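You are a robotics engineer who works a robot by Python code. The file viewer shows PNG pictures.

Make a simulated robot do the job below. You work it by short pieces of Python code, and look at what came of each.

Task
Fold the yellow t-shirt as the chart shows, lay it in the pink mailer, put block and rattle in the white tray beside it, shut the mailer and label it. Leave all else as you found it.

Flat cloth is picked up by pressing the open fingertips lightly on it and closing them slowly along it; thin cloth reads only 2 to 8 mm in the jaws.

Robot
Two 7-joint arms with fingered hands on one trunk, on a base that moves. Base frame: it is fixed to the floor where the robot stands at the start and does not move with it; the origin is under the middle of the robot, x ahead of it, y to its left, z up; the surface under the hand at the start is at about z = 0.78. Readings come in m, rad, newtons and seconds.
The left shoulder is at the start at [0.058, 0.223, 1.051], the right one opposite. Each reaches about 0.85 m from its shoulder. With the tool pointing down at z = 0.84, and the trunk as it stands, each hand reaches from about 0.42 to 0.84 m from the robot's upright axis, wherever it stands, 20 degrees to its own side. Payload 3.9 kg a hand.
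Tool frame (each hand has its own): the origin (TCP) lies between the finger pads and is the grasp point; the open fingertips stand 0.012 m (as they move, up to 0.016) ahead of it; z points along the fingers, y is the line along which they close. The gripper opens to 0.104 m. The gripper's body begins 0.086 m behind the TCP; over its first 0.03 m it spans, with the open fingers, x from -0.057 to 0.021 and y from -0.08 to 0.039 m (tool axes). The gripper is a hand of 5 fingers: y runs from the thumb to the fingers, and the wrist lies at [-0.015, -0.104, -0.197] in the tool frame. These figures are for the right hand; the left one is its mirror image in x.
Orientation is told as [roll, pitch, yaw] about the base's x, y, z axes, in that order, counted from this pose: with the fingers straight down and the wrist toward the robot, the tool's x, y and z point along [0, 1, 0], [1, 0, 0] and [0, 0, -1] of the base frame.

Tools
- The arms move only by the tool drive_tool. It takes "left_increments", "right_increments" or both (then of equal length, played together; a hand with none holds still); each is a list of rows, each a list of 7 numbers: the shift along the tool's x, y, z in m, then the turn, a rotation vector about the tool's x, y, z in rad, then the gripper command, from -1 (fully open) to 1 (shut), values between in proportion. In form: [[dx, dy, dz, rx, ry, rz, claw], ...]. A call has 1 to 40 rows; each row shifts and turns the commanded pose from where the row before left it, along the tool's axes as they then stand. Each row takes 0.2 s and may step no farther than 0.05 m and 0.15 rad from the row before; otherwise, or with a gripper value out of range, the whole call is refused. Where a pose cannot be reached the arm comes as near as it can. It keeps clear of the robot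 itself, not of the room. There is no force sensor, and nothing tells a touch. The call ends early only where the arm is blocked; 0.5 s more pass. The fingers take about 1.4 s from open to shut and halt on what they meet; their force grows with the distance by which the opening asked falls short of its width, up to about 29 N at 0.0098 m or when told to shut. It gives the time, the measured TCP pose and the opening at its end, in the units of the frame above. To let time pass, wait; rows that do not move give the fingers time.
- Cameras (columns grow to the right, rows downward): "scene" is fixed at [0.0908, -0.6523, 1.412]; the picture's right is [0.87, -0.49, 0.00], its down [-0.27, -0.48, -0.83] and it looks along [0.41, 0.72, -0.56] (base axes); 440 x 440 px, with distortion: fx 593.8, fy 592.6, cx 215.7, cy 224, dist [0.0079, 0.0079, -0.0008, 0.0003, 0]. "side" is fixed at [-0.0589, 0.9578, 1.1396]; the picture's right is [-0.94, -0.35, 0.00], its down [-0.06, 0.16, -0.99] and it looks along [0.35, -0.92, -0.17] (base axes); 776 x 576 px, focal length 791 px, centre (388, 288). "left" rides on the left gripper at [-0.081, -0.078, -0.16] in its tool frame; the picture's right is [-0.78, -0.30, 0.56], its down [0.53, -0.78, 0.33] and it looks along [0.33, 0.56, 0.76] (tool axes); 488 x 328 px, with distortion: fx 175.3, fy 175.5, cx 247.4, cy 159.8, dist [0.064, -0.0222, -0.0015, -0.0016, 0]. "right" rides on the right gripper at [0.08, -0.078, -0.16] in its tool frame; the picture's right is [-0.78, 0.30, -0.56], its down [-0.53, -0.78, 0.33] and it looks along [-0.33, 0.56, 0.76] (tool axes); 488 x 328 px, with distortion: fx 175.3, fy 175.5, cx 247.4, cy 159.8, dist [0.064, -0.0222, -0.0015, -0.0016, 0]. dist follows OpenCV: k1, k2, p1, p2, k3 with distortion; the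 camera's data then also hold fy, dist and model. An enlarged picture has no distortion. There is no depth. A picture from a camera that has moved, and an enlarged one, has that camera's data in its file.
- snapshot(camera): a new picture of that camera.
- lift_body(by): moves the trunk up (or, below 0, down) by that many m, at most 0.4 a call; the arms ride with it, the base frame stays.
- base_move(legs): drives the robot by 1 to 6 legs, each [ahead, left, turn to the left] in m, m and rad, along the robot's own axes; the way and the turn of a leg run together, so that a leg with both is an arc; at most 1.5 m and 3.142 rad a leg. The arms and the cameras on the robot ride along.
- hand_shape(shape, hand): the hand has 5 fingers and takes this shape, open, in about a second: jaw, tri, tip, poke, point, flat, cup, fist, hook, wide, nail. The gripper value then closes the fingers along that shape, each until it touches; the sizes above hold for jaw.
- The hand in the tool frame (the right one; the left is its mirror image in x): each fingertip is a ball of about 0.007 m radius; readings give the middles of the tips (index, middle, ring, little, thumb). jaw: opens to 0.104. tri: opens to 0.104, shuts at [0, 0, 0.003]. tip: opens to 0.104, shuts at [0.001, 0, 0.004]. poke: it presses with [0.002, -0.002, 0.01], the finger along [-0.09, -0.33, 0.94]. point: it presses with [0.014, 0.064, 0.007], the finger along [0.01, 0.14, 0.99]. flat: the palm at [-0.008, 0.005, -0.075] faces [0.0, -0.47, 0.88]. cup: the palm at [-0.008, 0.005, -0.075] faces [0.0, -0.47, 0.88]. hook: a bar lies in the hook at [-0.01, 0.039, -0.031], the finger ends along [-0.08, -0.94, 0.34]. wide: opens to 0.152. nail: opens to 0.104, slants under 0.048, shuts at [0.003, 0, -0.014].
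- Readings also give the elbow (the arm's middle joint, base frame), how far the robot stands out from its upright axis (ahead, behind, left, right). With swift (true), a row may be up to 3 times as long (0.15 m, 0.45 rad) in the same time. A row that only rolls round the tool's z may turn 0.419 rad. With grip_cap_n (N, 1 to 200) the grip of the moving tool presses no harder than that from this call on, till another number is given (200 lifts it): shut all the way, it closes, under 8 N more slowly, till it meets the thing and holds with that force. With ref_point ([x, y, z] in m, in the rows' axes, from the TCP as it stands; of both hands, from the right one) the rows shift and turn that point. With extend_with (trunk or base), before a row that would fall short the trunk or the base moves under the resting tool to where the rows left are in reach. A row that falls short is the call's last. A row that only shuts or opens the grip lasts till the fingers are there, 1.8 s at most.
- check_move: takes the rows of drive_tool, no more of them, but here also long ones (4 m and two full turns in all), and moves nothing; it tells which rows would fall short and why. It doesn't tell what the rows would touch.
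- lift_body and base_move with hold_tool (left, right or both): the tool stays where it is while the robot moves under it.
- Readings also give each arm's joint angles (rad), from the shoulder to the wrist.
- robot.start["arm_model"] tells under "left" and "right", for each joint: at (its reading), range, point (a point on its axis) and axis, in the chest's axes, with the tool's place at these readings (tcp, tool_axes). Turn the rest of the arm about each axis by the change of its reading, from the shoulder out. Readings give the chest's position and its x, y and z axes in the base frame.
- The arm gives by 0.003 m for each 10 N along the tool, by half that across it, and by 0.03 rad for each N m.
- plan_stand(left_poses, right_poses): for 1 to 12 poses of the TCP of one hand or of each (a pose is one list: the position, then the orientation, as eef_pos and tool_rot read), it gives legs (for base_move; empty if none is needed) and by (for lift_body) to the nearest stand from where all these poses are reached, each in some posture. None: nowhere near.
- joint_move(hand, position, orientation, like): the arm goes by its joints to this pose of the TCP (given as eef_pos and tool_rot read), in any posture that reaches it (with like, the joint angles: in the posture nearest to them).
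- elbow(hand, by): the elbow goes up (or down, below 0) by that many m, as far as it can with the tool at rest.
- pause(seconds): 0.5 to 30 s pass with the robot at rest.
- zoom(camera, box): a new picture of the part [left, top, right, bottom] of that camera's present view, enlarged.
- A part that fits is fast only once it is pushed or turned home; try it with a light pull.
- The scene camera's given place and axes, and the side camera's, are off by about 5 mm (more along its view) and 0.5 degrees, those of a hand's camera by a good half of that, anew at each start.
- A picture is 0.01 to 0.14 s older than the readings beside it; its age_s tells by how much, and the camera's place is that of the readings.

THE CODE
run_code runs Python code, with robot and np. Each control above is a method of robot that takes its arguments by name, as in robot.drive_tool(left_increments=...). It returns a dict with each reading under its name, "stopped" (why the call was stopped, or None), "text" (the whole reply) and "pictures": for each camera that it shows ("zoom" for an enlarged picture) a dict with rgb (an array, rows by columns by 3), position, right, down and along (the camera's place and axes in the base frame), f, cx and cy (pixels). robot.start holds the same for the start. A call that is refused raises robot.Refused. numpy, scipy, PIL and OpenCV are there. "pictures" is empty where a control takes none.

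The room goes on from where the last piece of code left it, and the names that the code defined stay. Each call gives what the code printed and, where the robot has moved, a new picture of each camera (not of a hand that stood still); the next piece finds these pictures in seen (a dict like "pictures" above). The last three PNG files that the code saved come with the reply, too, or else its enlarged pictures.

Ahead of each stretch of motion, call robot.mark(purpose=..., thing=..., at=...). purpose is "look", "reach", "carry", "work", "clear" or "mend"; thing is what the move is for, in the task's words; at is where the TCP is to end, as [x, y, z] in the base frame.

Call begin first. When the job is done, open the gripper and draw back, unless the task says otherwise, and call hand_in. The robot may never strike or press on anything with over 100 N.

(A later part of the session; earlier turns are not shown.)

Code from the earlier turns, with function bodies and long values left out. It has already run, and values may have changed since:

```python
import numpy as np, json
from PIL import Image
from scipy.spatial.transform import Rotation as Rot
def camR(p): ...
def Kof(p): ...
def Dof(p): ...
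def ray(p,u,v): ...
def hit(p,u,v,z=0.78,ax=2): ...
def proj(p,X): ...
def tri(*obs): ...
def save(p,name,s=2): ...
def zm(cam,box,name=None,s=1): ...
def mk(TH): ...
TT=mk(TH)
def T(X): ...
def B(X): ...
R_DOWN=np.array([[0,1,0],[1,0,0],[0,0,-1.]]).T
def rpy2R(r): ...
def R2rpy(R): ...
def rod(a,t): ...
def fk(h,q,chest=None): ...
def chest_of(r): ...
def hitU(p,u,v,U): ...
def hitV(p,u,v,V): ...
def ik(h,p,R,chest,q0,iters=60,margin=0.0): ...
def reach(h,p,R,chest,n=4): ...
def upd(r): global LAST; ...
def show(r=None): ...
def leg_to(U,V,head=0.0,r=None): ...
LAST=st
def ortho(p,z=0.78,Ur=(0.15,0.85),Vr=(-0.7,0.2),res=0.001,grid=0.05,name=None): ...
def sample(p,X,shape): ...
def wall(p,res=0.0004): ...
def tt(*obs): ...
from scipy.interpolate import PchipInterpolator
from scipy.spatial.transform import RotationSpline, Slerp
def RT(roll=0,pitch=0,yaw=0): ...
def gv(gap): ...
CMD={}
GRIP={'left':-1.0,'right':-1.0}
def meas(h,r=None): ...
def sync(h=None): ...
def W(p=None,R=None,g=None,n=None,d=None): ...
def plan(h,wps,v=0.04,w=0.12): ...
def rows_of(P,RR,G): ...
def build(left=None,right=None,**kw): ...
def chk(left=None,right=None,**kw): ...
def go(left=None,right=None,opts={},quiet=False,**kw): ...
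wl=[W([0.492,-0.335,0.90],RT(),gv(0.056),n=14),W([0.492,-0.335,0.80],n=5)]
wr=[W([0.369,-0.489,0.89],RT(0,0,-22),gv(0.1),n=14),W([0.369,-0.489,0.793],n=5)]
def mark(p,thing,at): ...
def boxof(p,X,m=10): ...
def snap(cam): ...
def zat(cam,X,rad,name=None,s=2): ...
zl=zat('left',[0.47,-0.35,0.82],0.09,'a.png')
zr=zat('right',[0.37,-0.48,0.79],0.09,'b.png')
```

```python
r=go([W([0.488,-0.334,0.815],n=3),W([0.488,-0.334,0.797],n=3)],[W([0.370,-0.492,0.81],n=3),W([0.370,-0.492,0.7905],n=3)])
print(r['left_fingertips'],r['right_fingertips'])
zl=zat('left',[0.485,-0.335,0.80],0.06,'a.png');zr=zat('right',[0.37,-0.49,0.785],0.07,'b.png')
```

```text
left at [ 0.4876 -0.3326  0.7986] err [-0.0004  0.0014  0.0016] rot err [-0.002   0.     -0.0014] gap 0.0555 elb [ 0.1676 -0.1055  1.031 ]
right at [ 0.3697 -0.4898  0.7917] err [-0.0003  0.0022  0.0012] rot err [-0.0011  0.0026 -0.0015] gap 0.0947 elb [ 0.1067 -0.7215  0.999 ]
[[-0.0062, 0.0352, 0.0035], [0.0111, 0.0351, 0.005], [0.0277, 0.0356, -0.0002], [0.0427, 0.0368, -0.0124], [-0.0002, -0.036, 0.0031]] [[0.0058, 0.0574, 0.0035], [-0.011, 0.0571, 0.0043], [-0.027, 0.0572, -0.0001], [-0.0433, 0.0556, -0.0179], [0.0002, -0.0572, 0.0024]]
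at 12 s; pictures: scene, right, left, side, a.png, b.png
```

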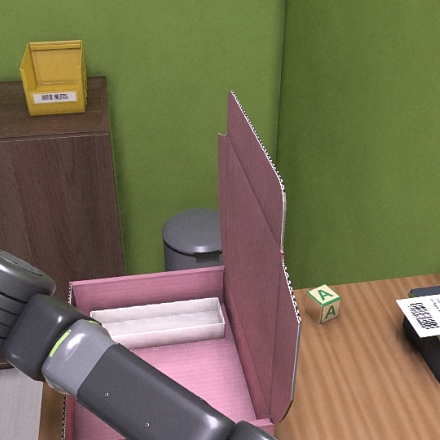

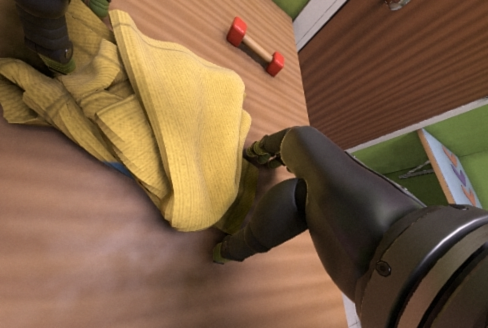

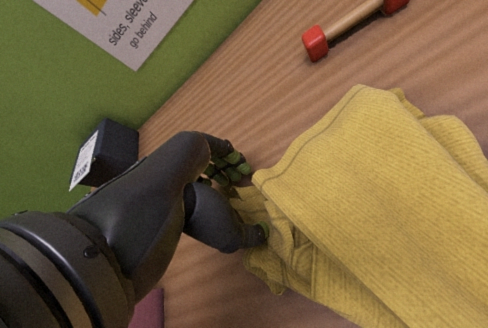

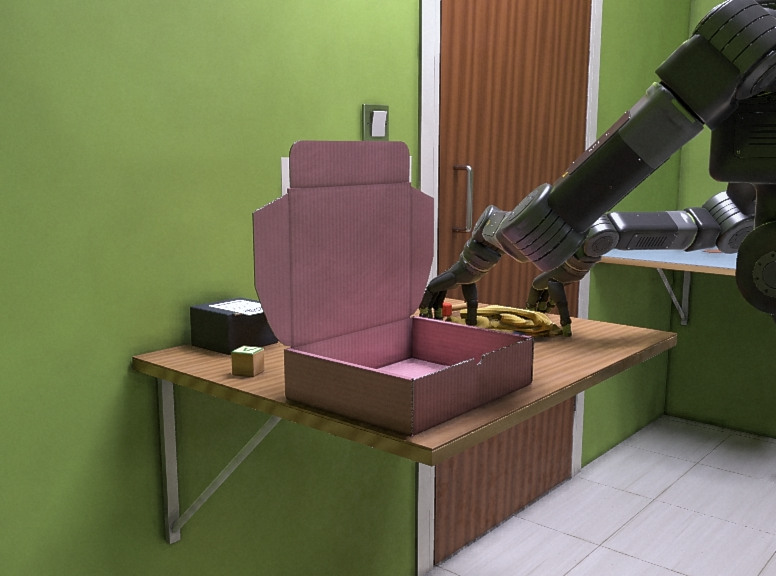

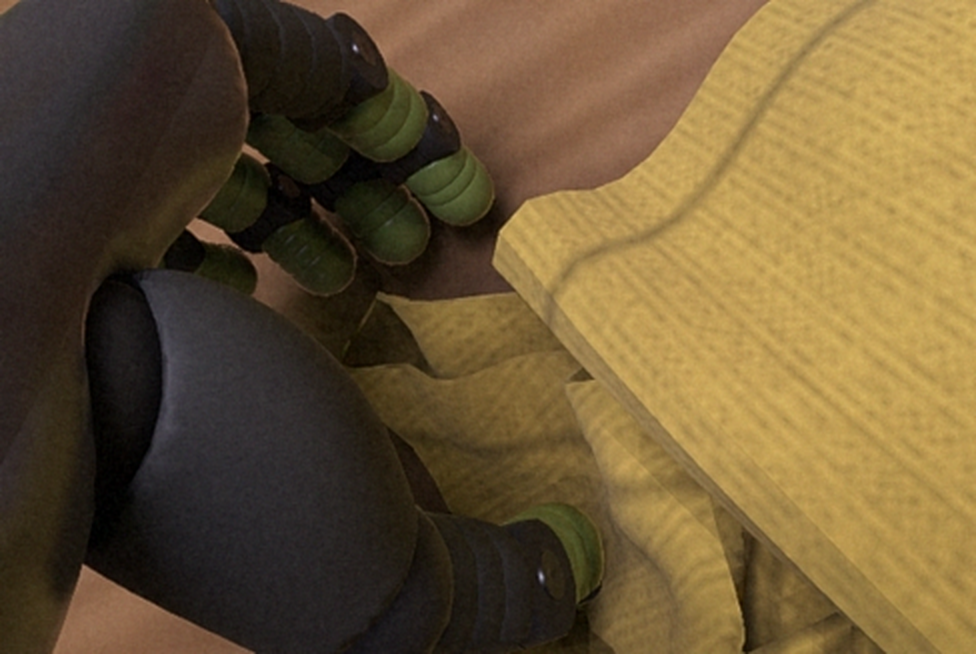

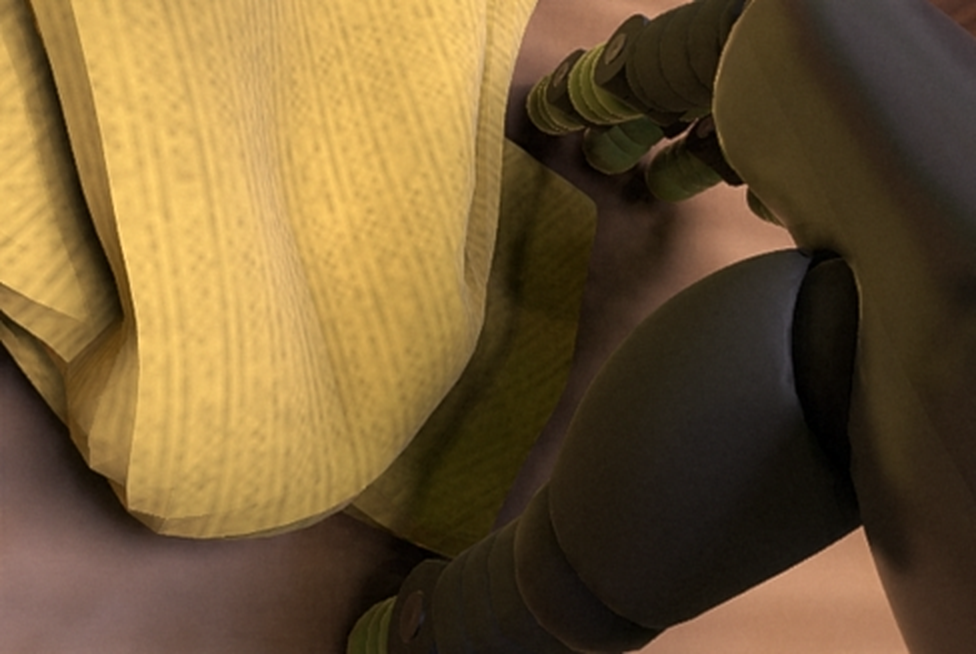

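```python
r=go([W(d=[0,0,-0.004],n=1),W(g=1,n=8),W(n=2)],[W(d=[0,0,-0.0015],n=1),W(g=0.2,n=5),W(g=1,n=4),W(n=1)])
print(r['left_fingertips'],r['right_fingertips'])
zl=zat('left',[0.485,-0.335,0.80],0.06,'a.png');zr=zat('right',[0.37,-0.49,0.785],0.07,'b.png')
```

```text
left at [ 0.4871 -0.3328  0.7946] err [-0.0009  0.0012  0.0016] rot err [-0.002  -0.002  -0.0004] gap 0.0059 elb [ 0.167  -0.1067  1.03  ]
right at [ 0.3701 -0.4902  0.7918] err [0.0001 0.0018 0.0028] rot err [-0.0015 -0.0037 -0.0015] gap 0.0092 elb [ 0.1058 -0.7218  0.999 ]
[[-0.0065, 0.014, 0.0039], [0.0106, 0.007, 0.0021], [0.0277, 0.0053, 0.0013], [0.0424, 0.0084, -0.0122], [-0.0026, 0.002, -0.0029]] [[0.0095, 0.0159, 0.0035], [-0.0098, 0.0038, 0.001], [-0.0272, 0.0082, 0.0005], [-0.042, 0.0097, -0.0118], [0.0028, 0.0045, -0.0035]]
at 17 s; pictures: scene, right, left, side, a.png, b.png
```

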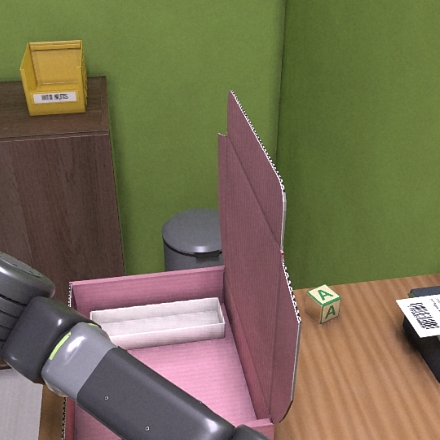

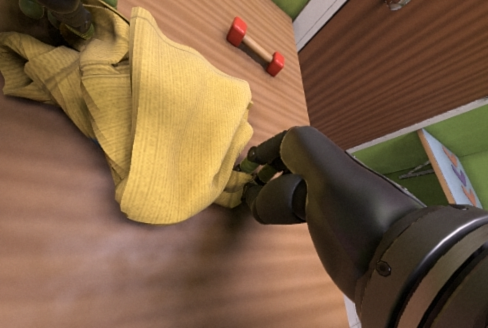

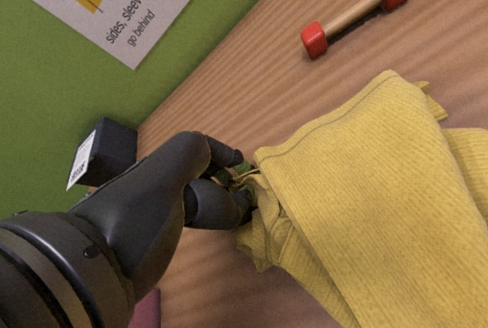

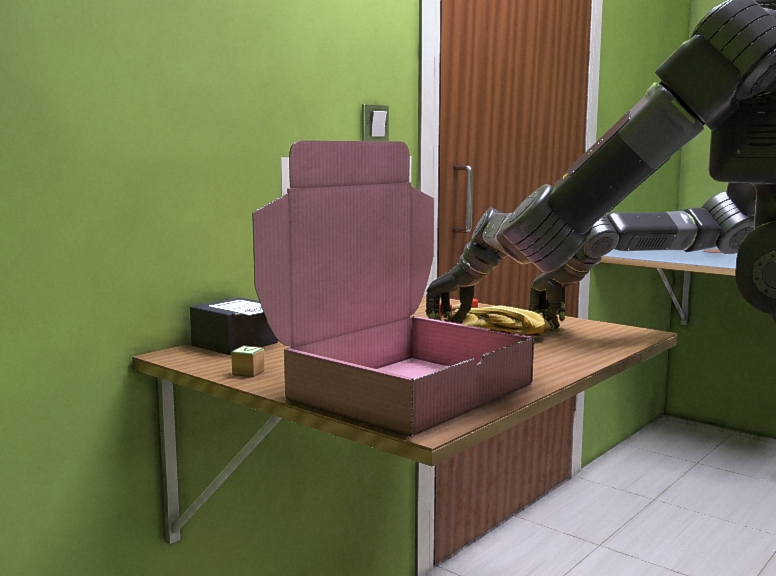

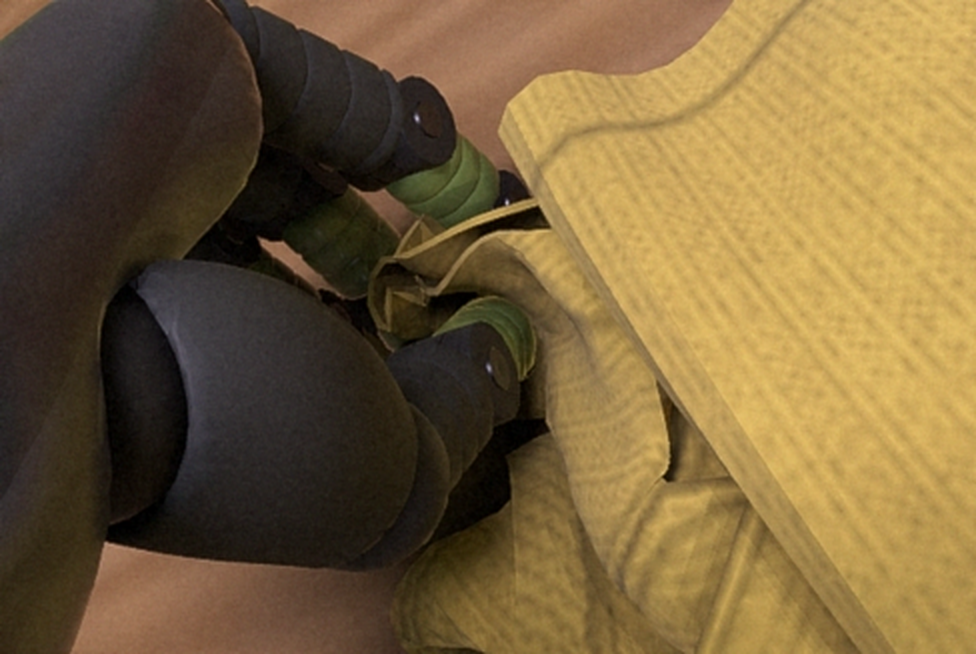

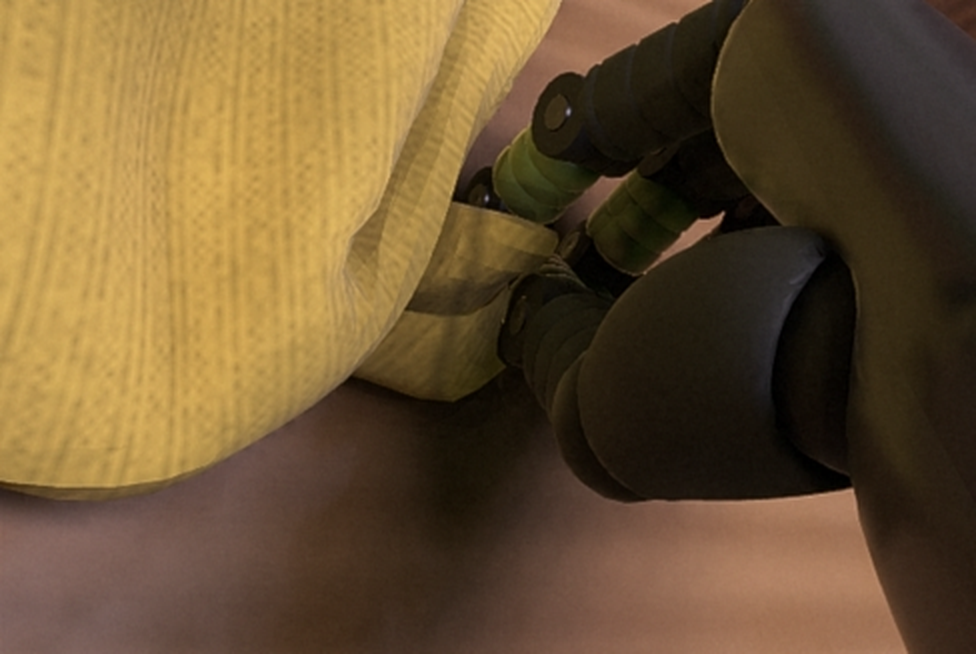

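```python
mark('work','yellow t-shirt',[0.44,-0.315,0.95])
r=go([W([0.486,-0.33,0.83],n=3),W([0.46,-0.315,0.95],n=6)],[W([0.372,-0.50,0.82],n=3),W([0.42,-0.59,0.95],RT(0,0,-10),n=6)])
print(r['left_fingertips'],r['right_fingertips'])
zs=zm('side',[400,190,640,370],'a.png')
```

```text
left at [ 0.4595 -0.3131  0.951 ] err [-0.0005  0.0019  0.001 ] rot err [-0.     -0.002  -0.0004] gap 0.0011 elb [ 0.1839 -0.0592  1.067 ]
right at [ 0.4196 -0.5889  0.9515] err [-0.0004  0.0011  0.0015] rot err [ 0.0003  0.002  -0.0019] gap 0.0 elb [ 0.1266 -0.8121  1.078 ]
[[-0.0097, 0.0141, 0.0056], [0.0119, 0.0069, 0.0033], [0.0274, 0.0018, 0.0002], [0.0431, 0.004, -0.0124], [-0.0015, 0.0037, -0.0019]] [[0.0075, -0.0041, -0.0011], [-0.0111, -0.0001, 0.0004], [-0.0271, 0.0045, 0.0004], [-0.0432, 0.0055, -0.0124], [0.0025, 0.0211, -0.0095]]
at 19 s; pictures: scene, right, left, side, a.png
```

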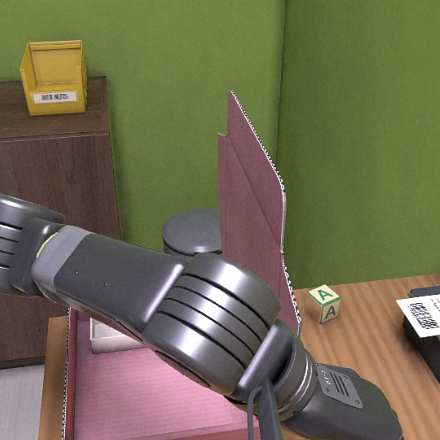

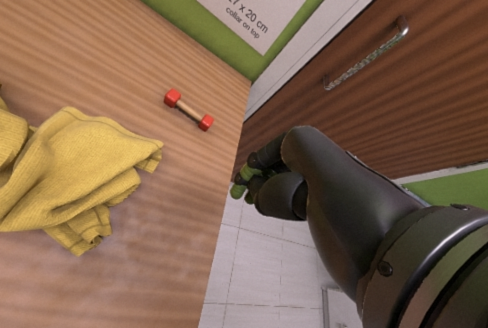

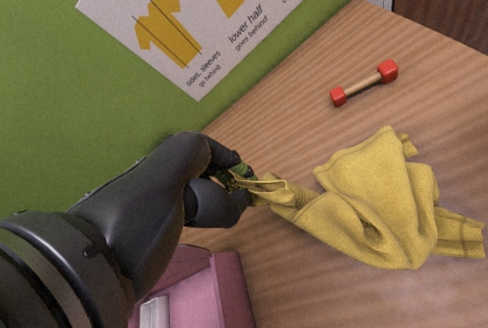

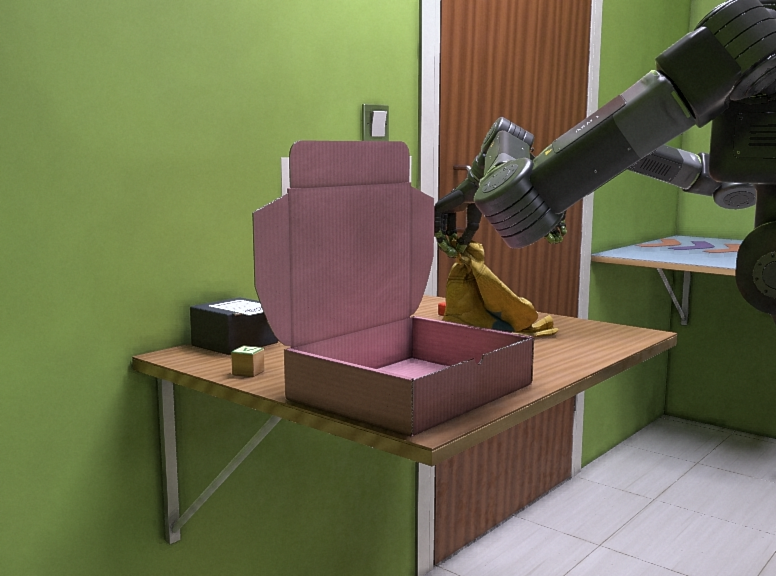

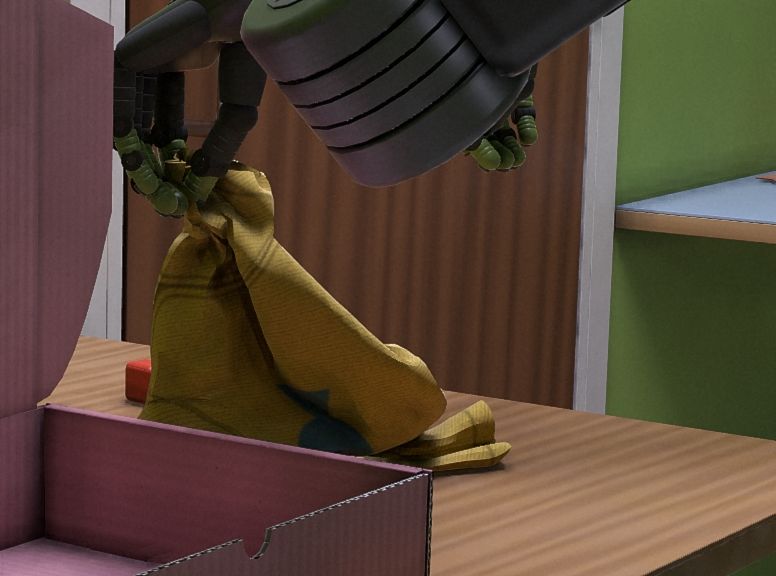

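```python
zl=zm('left',[210,110,488,300],'a.png',3);zr=zm('right',[0,80,190,270],'b.png',3)
ortho(zr,0.787,(0.26,0.58),(-0.62,-0.30),0.0004,name='c.png');
```

```text
at 19 s; pictures: a.png, b.png, c.png
```

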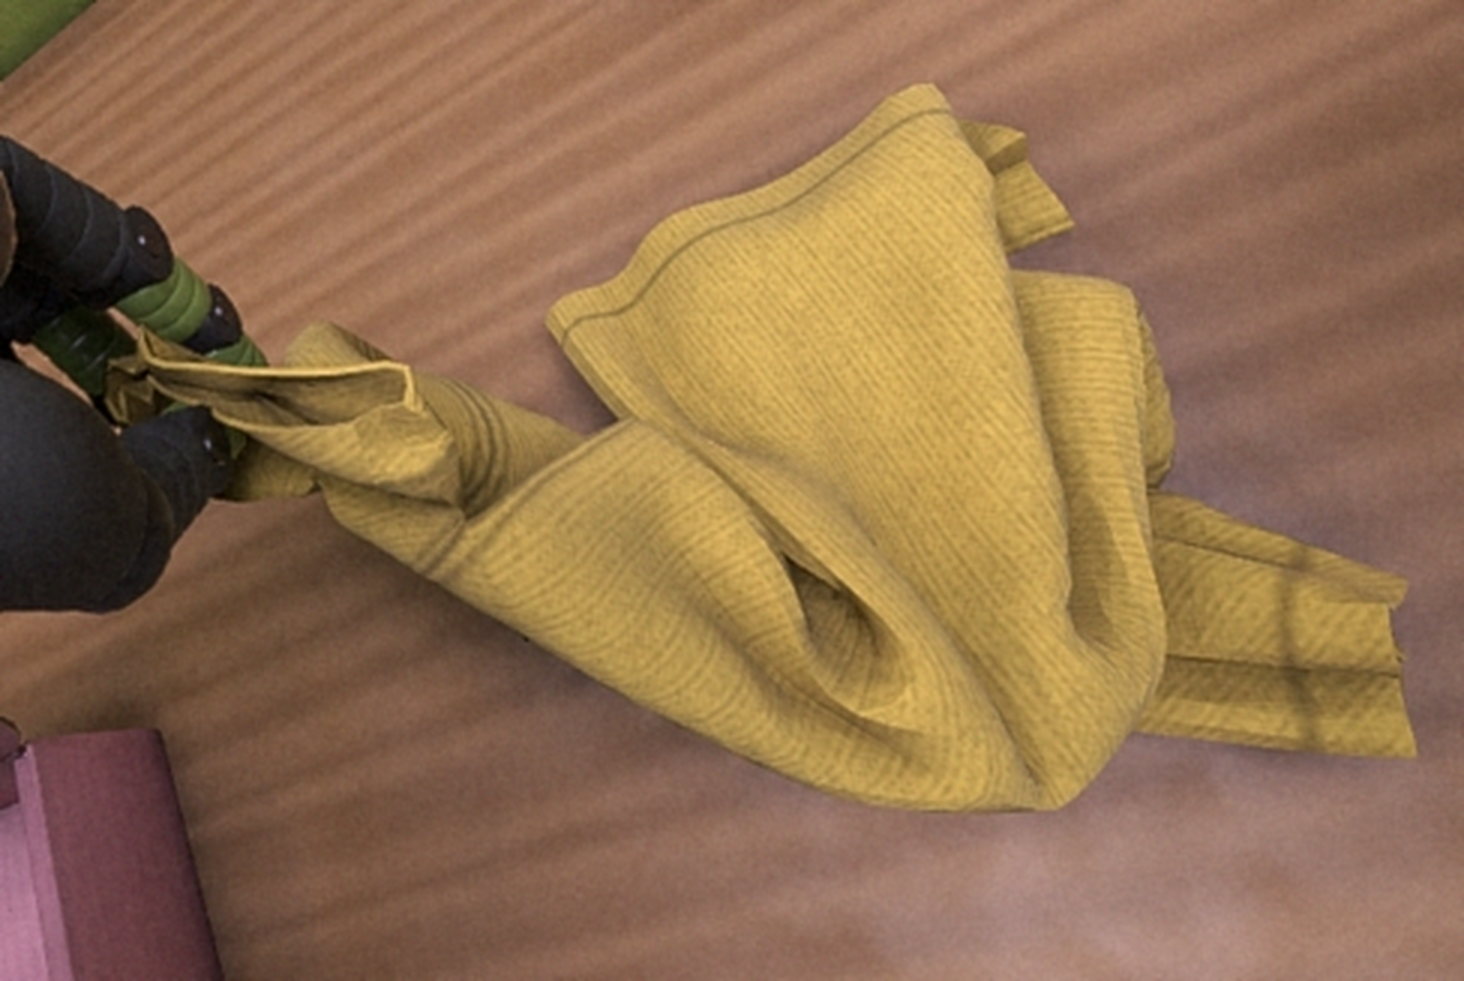

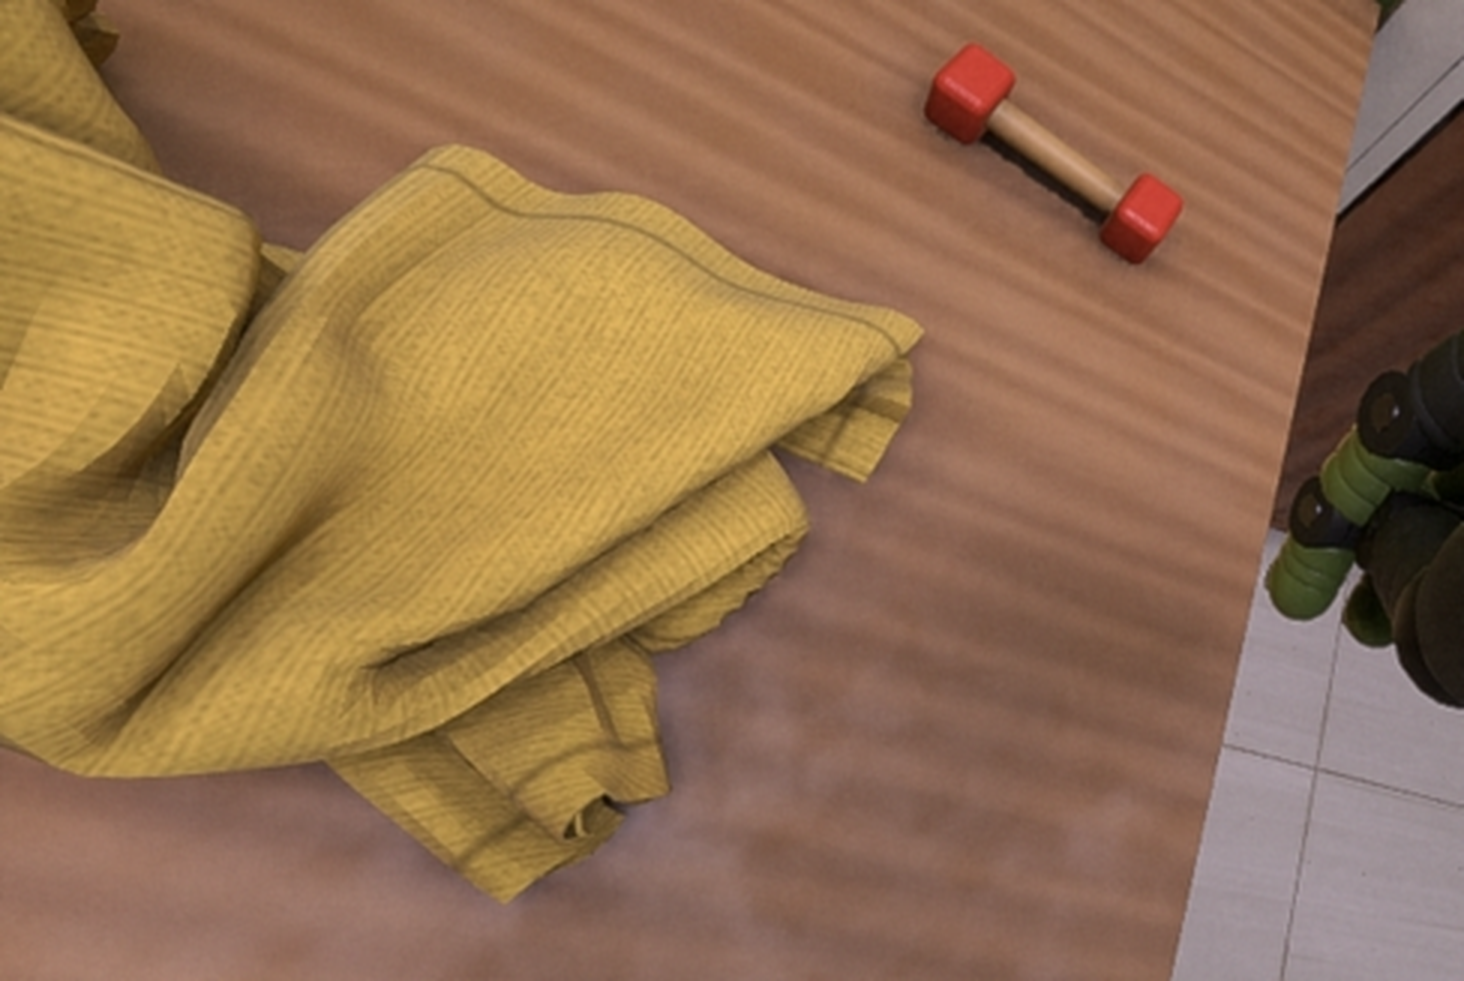

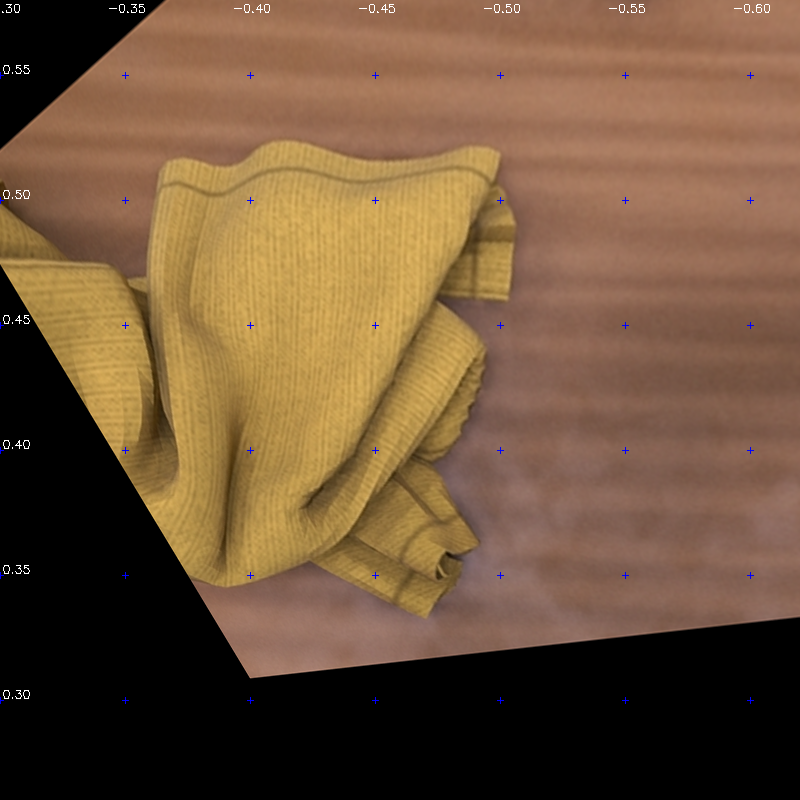

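```python
print('hem left',tt((zl,552/3,308/3),(zr,440/3,150/3)))
print('hem mid bump',tt((zl,680/3,213/3),(zr,640/3,195/3)))
print('hem right',tt((zl,935/3,86/3),(zr,922/3,330/3)))
print('corner B',tt((zl,1074/3,227/3),(zr,864/3,482/3)))
print('cuff far',tt((zl,1408/3,581/3),(zr,668/3,794/3)))
print('cuff near',tt((zl,1417/3,756/3),(zr,506/3,903/3)))
print('fold',tt((zl,1058/3,808/3),(zr,85/3,773/3)))
print('A seam tip',tt((zl,632/3,420/3),(zr,255/3,225/3)))
wr=[W([0.497,-0.445,0.87],RT(0,0,70),gv(0.05),n=12),W([0.497,-0.445,0.81],n=3),W([0.497,-0.445,0.7925],n=3)]
wl=[W([0.45,-0.31,0.98],n=8)]
pl=chk(wl,wr)
```

```text
hem left (array([ 0.5059, -0.3711,  0.8008]), [0.0006, 0.0006])
hem mid bump (array([ 0.5049, -0.4195,  0.8222]), [0.0009, 0.0009])
hem right (array([ 0.5111, -0.4991,  0.7974]), [0.0022, 0.0022])
corner B (array([ 0.4615, -0.5032,  0.7768]), [0.0017, 0.0017])
cuff far (array([ 0.361 , -0.4918,  0.7911]), [0.001, 0.001])
cuff near (array([ 0.3322, -0.4706,  0.7875]), [0.0006, 0.0006])
fold (array([ 0.3469, -0.4059,  0.8351]), [0.0005, 0.0005])
A seam tip (array([ 0.4485, -0.3772,  0.8521]), [0.0005, 0.0005])
left_increments 18 max 0.004 0.0
right_increments 18 max 0.0244 0.116
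every row is in reach
left fingertips at the last pose, as now bent (base frame): [[0.328, -0.456, 0.976], [0.329, -0.434, 0.978], [0.329, -0.418, 0.981], [0.336, -0.403, 0.993], [0.322, -0.445, 0.983]]
right fingertips at the last pose, as now bent (base frame): [[0.309, -0.583, 0.795], [0.326, -0.592, 0.793], [0.341, -0.599, 0.793], [0.354, -0.608, 0.806], [0.329, -0.568, 0.804]]
at 19 s; pictures: scene, side
```

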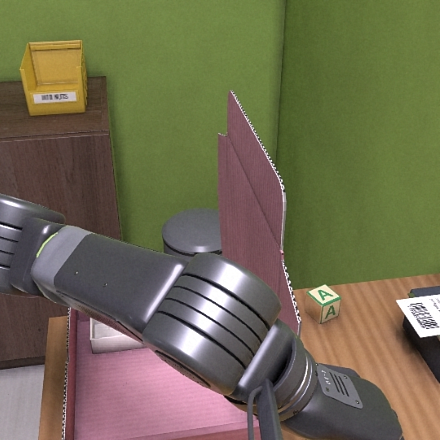

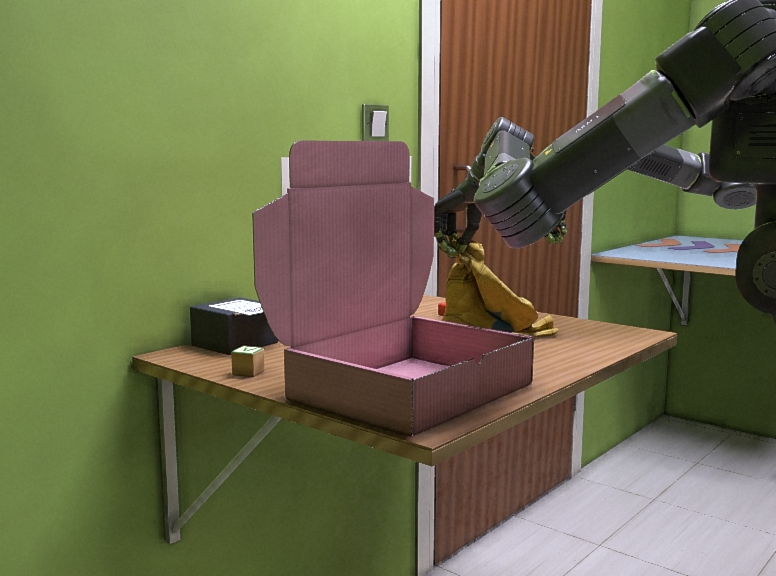

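```python
mark('reach','hem of the yellow t-shirt',[0.491,-0.426,0.794])
r=go(None,[W([0.48,-0.47,0.89],RT(0,0,60),gv(0.06),n=9),W([0.491,-0.426,0.84],RT(0,0,78),n=4),W([0.491,-0.426,0.794],n=4),W(g=1,n=7),W(n=2)],opts=dict(grip_cap_n=10))
print(r['right_fingertips'])
zr=zat('right',[0.49,-0.425,0.80],0.07,'b.png');zl=zat('left',[0.49,-0.425,0.80],0.07,'a.png')
```

```text
right at [ 0.4916 -0.4233  0.7959] err [0.0006 0.0027 0.0019] rot err [-0.0004 -0.002   0.0012] gap 0.0189 elb [ 0.2129 -0.6386  1.079 ]
[[0.0065, 0.0152, 0.0032], [-0.0107, 0.0146, 0.0024], [-0.0271, 0.0113, -0.0004], [-0.0429, 0.0135, -0.0117], [0.0005, -0.0078, 0.0007]]
at 26 s; pictures: scene, right, side, b.png, a.png
```

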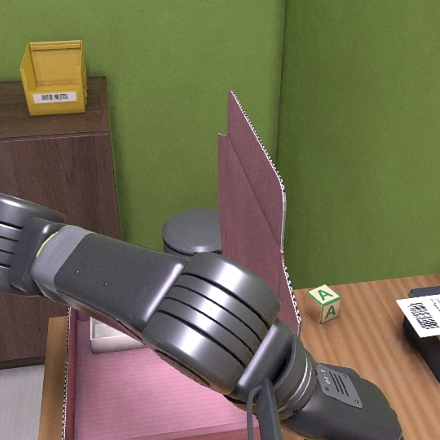

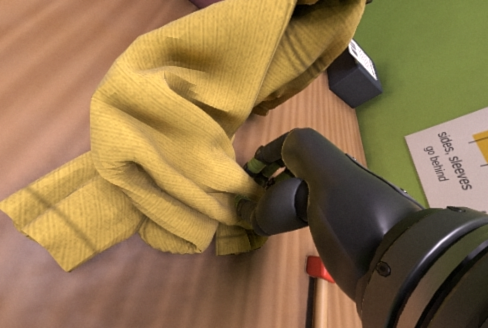

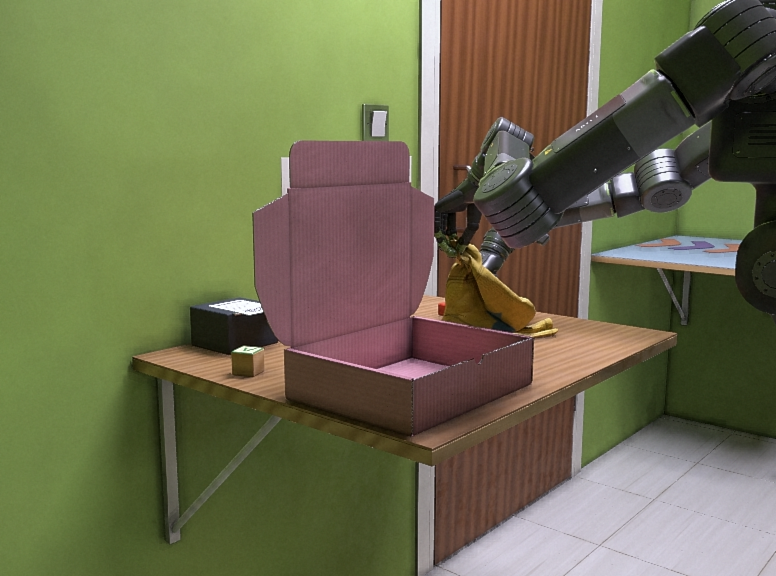

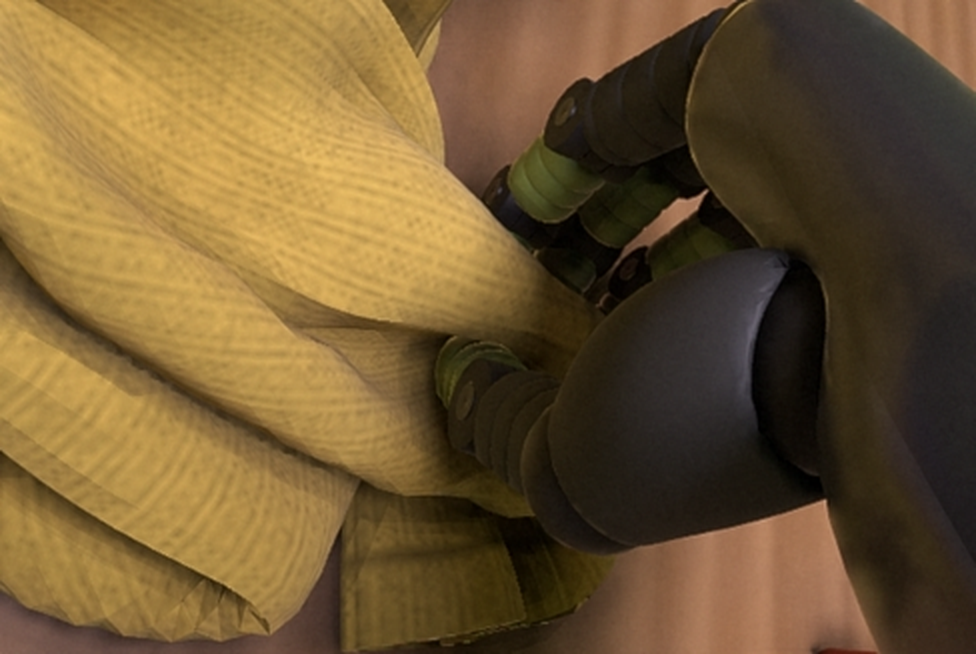

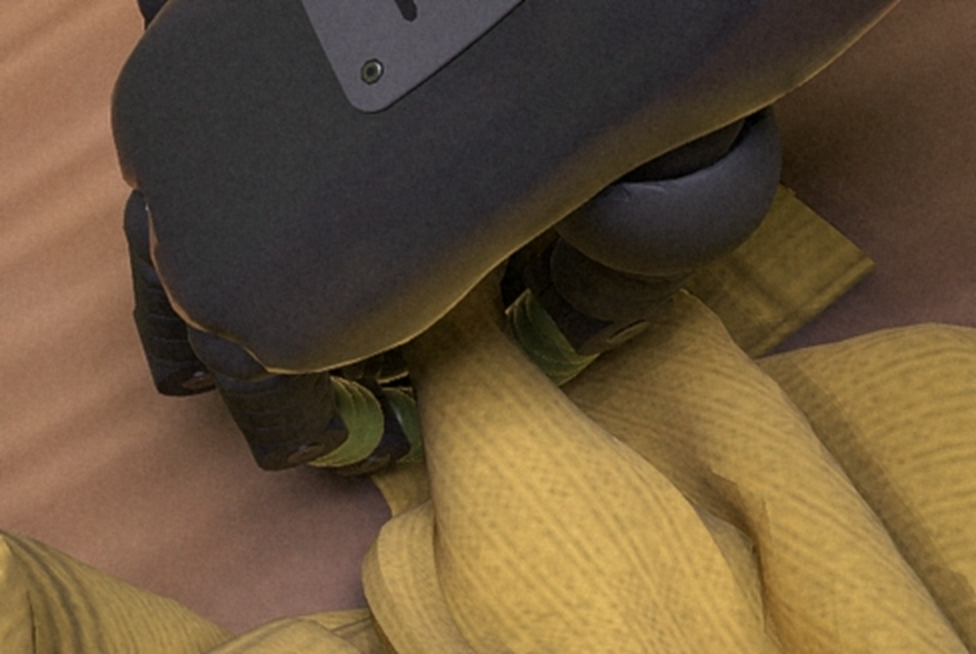

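```python
mark('work','hem of the yellow t-shirt',[0.21,-0.38,0.83])
wr=[W([0.48,-0.44,0.86],n=3),W([0.40,-0.455,0.935],n=4),W([0.29,-0.42,0.92],RT(0,0,75),n=4),W([0.21,-0.38,0.83],RT(0,0,70),n=5)]
pl=chk(None,wr)
r=go(None,wr)
zl=zm('left',[210,110,488,328],'a.png',3)
```

```text
right_increments 16 max 0.0319 0.017
every row is in reach
right fingertips at the last pose, as now bent (base frame): [[0.074, -0.412, 0.826], [0.088, -0.422, 0.827], [0.098, -0.435, 0.831], [0.111, -0.444, 0.843], [0.064, -0.432, 0.829]]
right at [ 0.2141 -0.3766  0.834 ] err [0.0041 0.0034 0.004 ] rot err [ 0.0099 -0.0079 -0.0092] gap 0.0104 elb [ 0.093 -0.769  1.016]
at 30 s; pictures: scene, right, left, side, a.png
```

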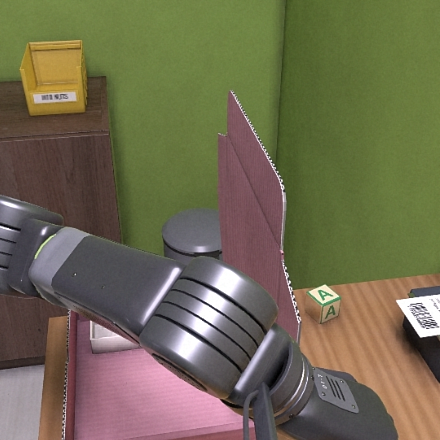

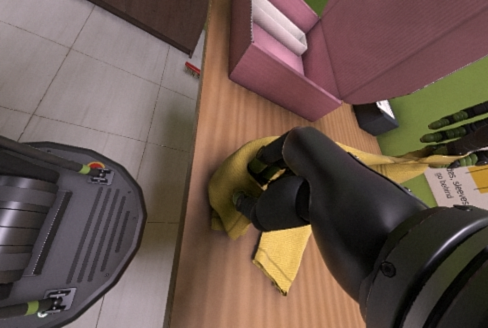

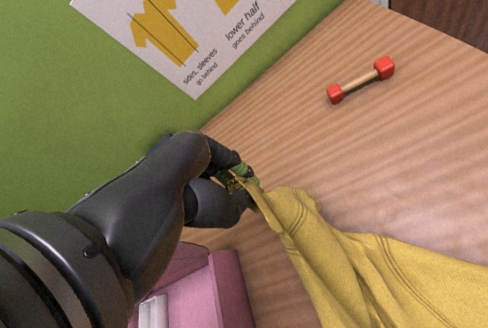

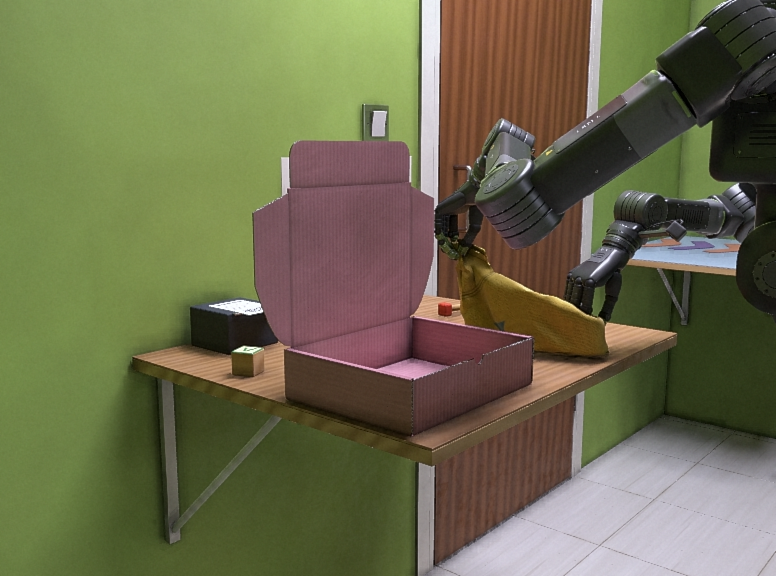

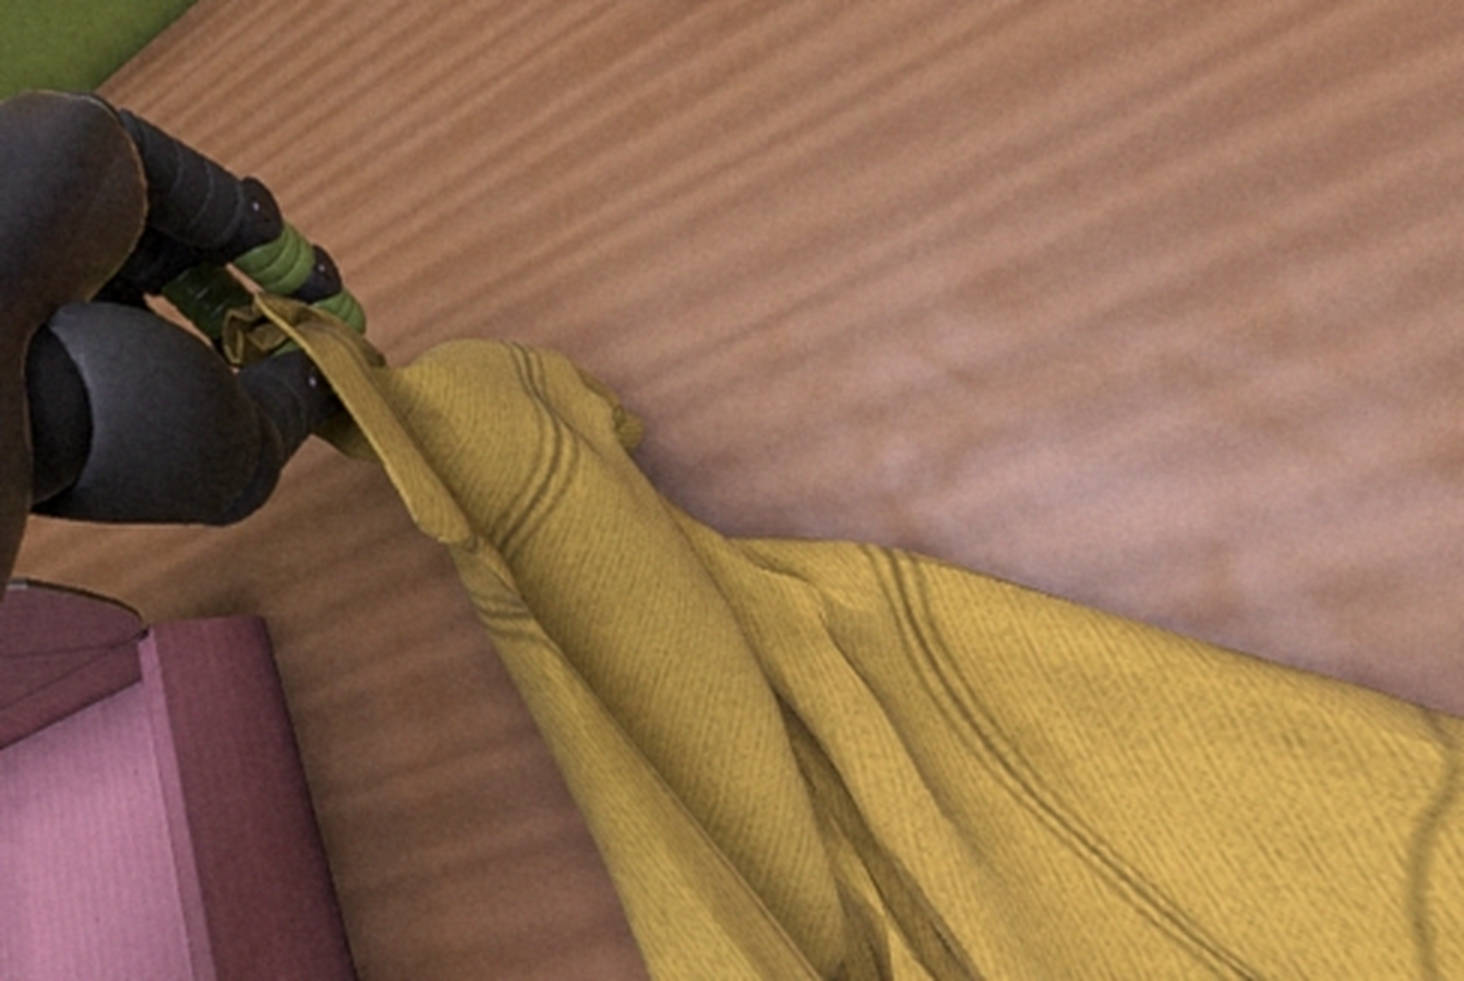

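```python
zr=zm('right',[195,130,335,310],'b.png',3)
for uv in [(254,262),(286,296),(311,230),(264,233)]: print(T(hit(seen['right'],*uv,0.784)))
for uv in [(890,548),(1440,712),(1200,950),(730,540)]: print(T(hit(zl,uv[0]/3,uv[1]/3,0.784)))
a=ortho(zr,0.784,(0.17,0.5),(-0.6,-0.25),0.0004);b=ortho(zl,0.784,(0.17,0.5),(-0.6,-0.25),0.0004)
Image.fromarray(np.hstack([a,b])).save('a.png')
```

```text
[ 0.2634 -0.4484  0.784 ]
[ 0.3145 -0.4889  0.784 ]
[ 0.3861 -0.4076  0.784 ]
[ 0.2816 -0.4146  0.784 ]
[ 0.379  -0.3973  0.784 ]
[ 0.3102 -0.4749  0.784 ]
[ 0.2803 -0.4023  0.784 ]
[ 0.398  -0.3565  0.784 ]
at 30 s; pictures: b.png, a.png
```

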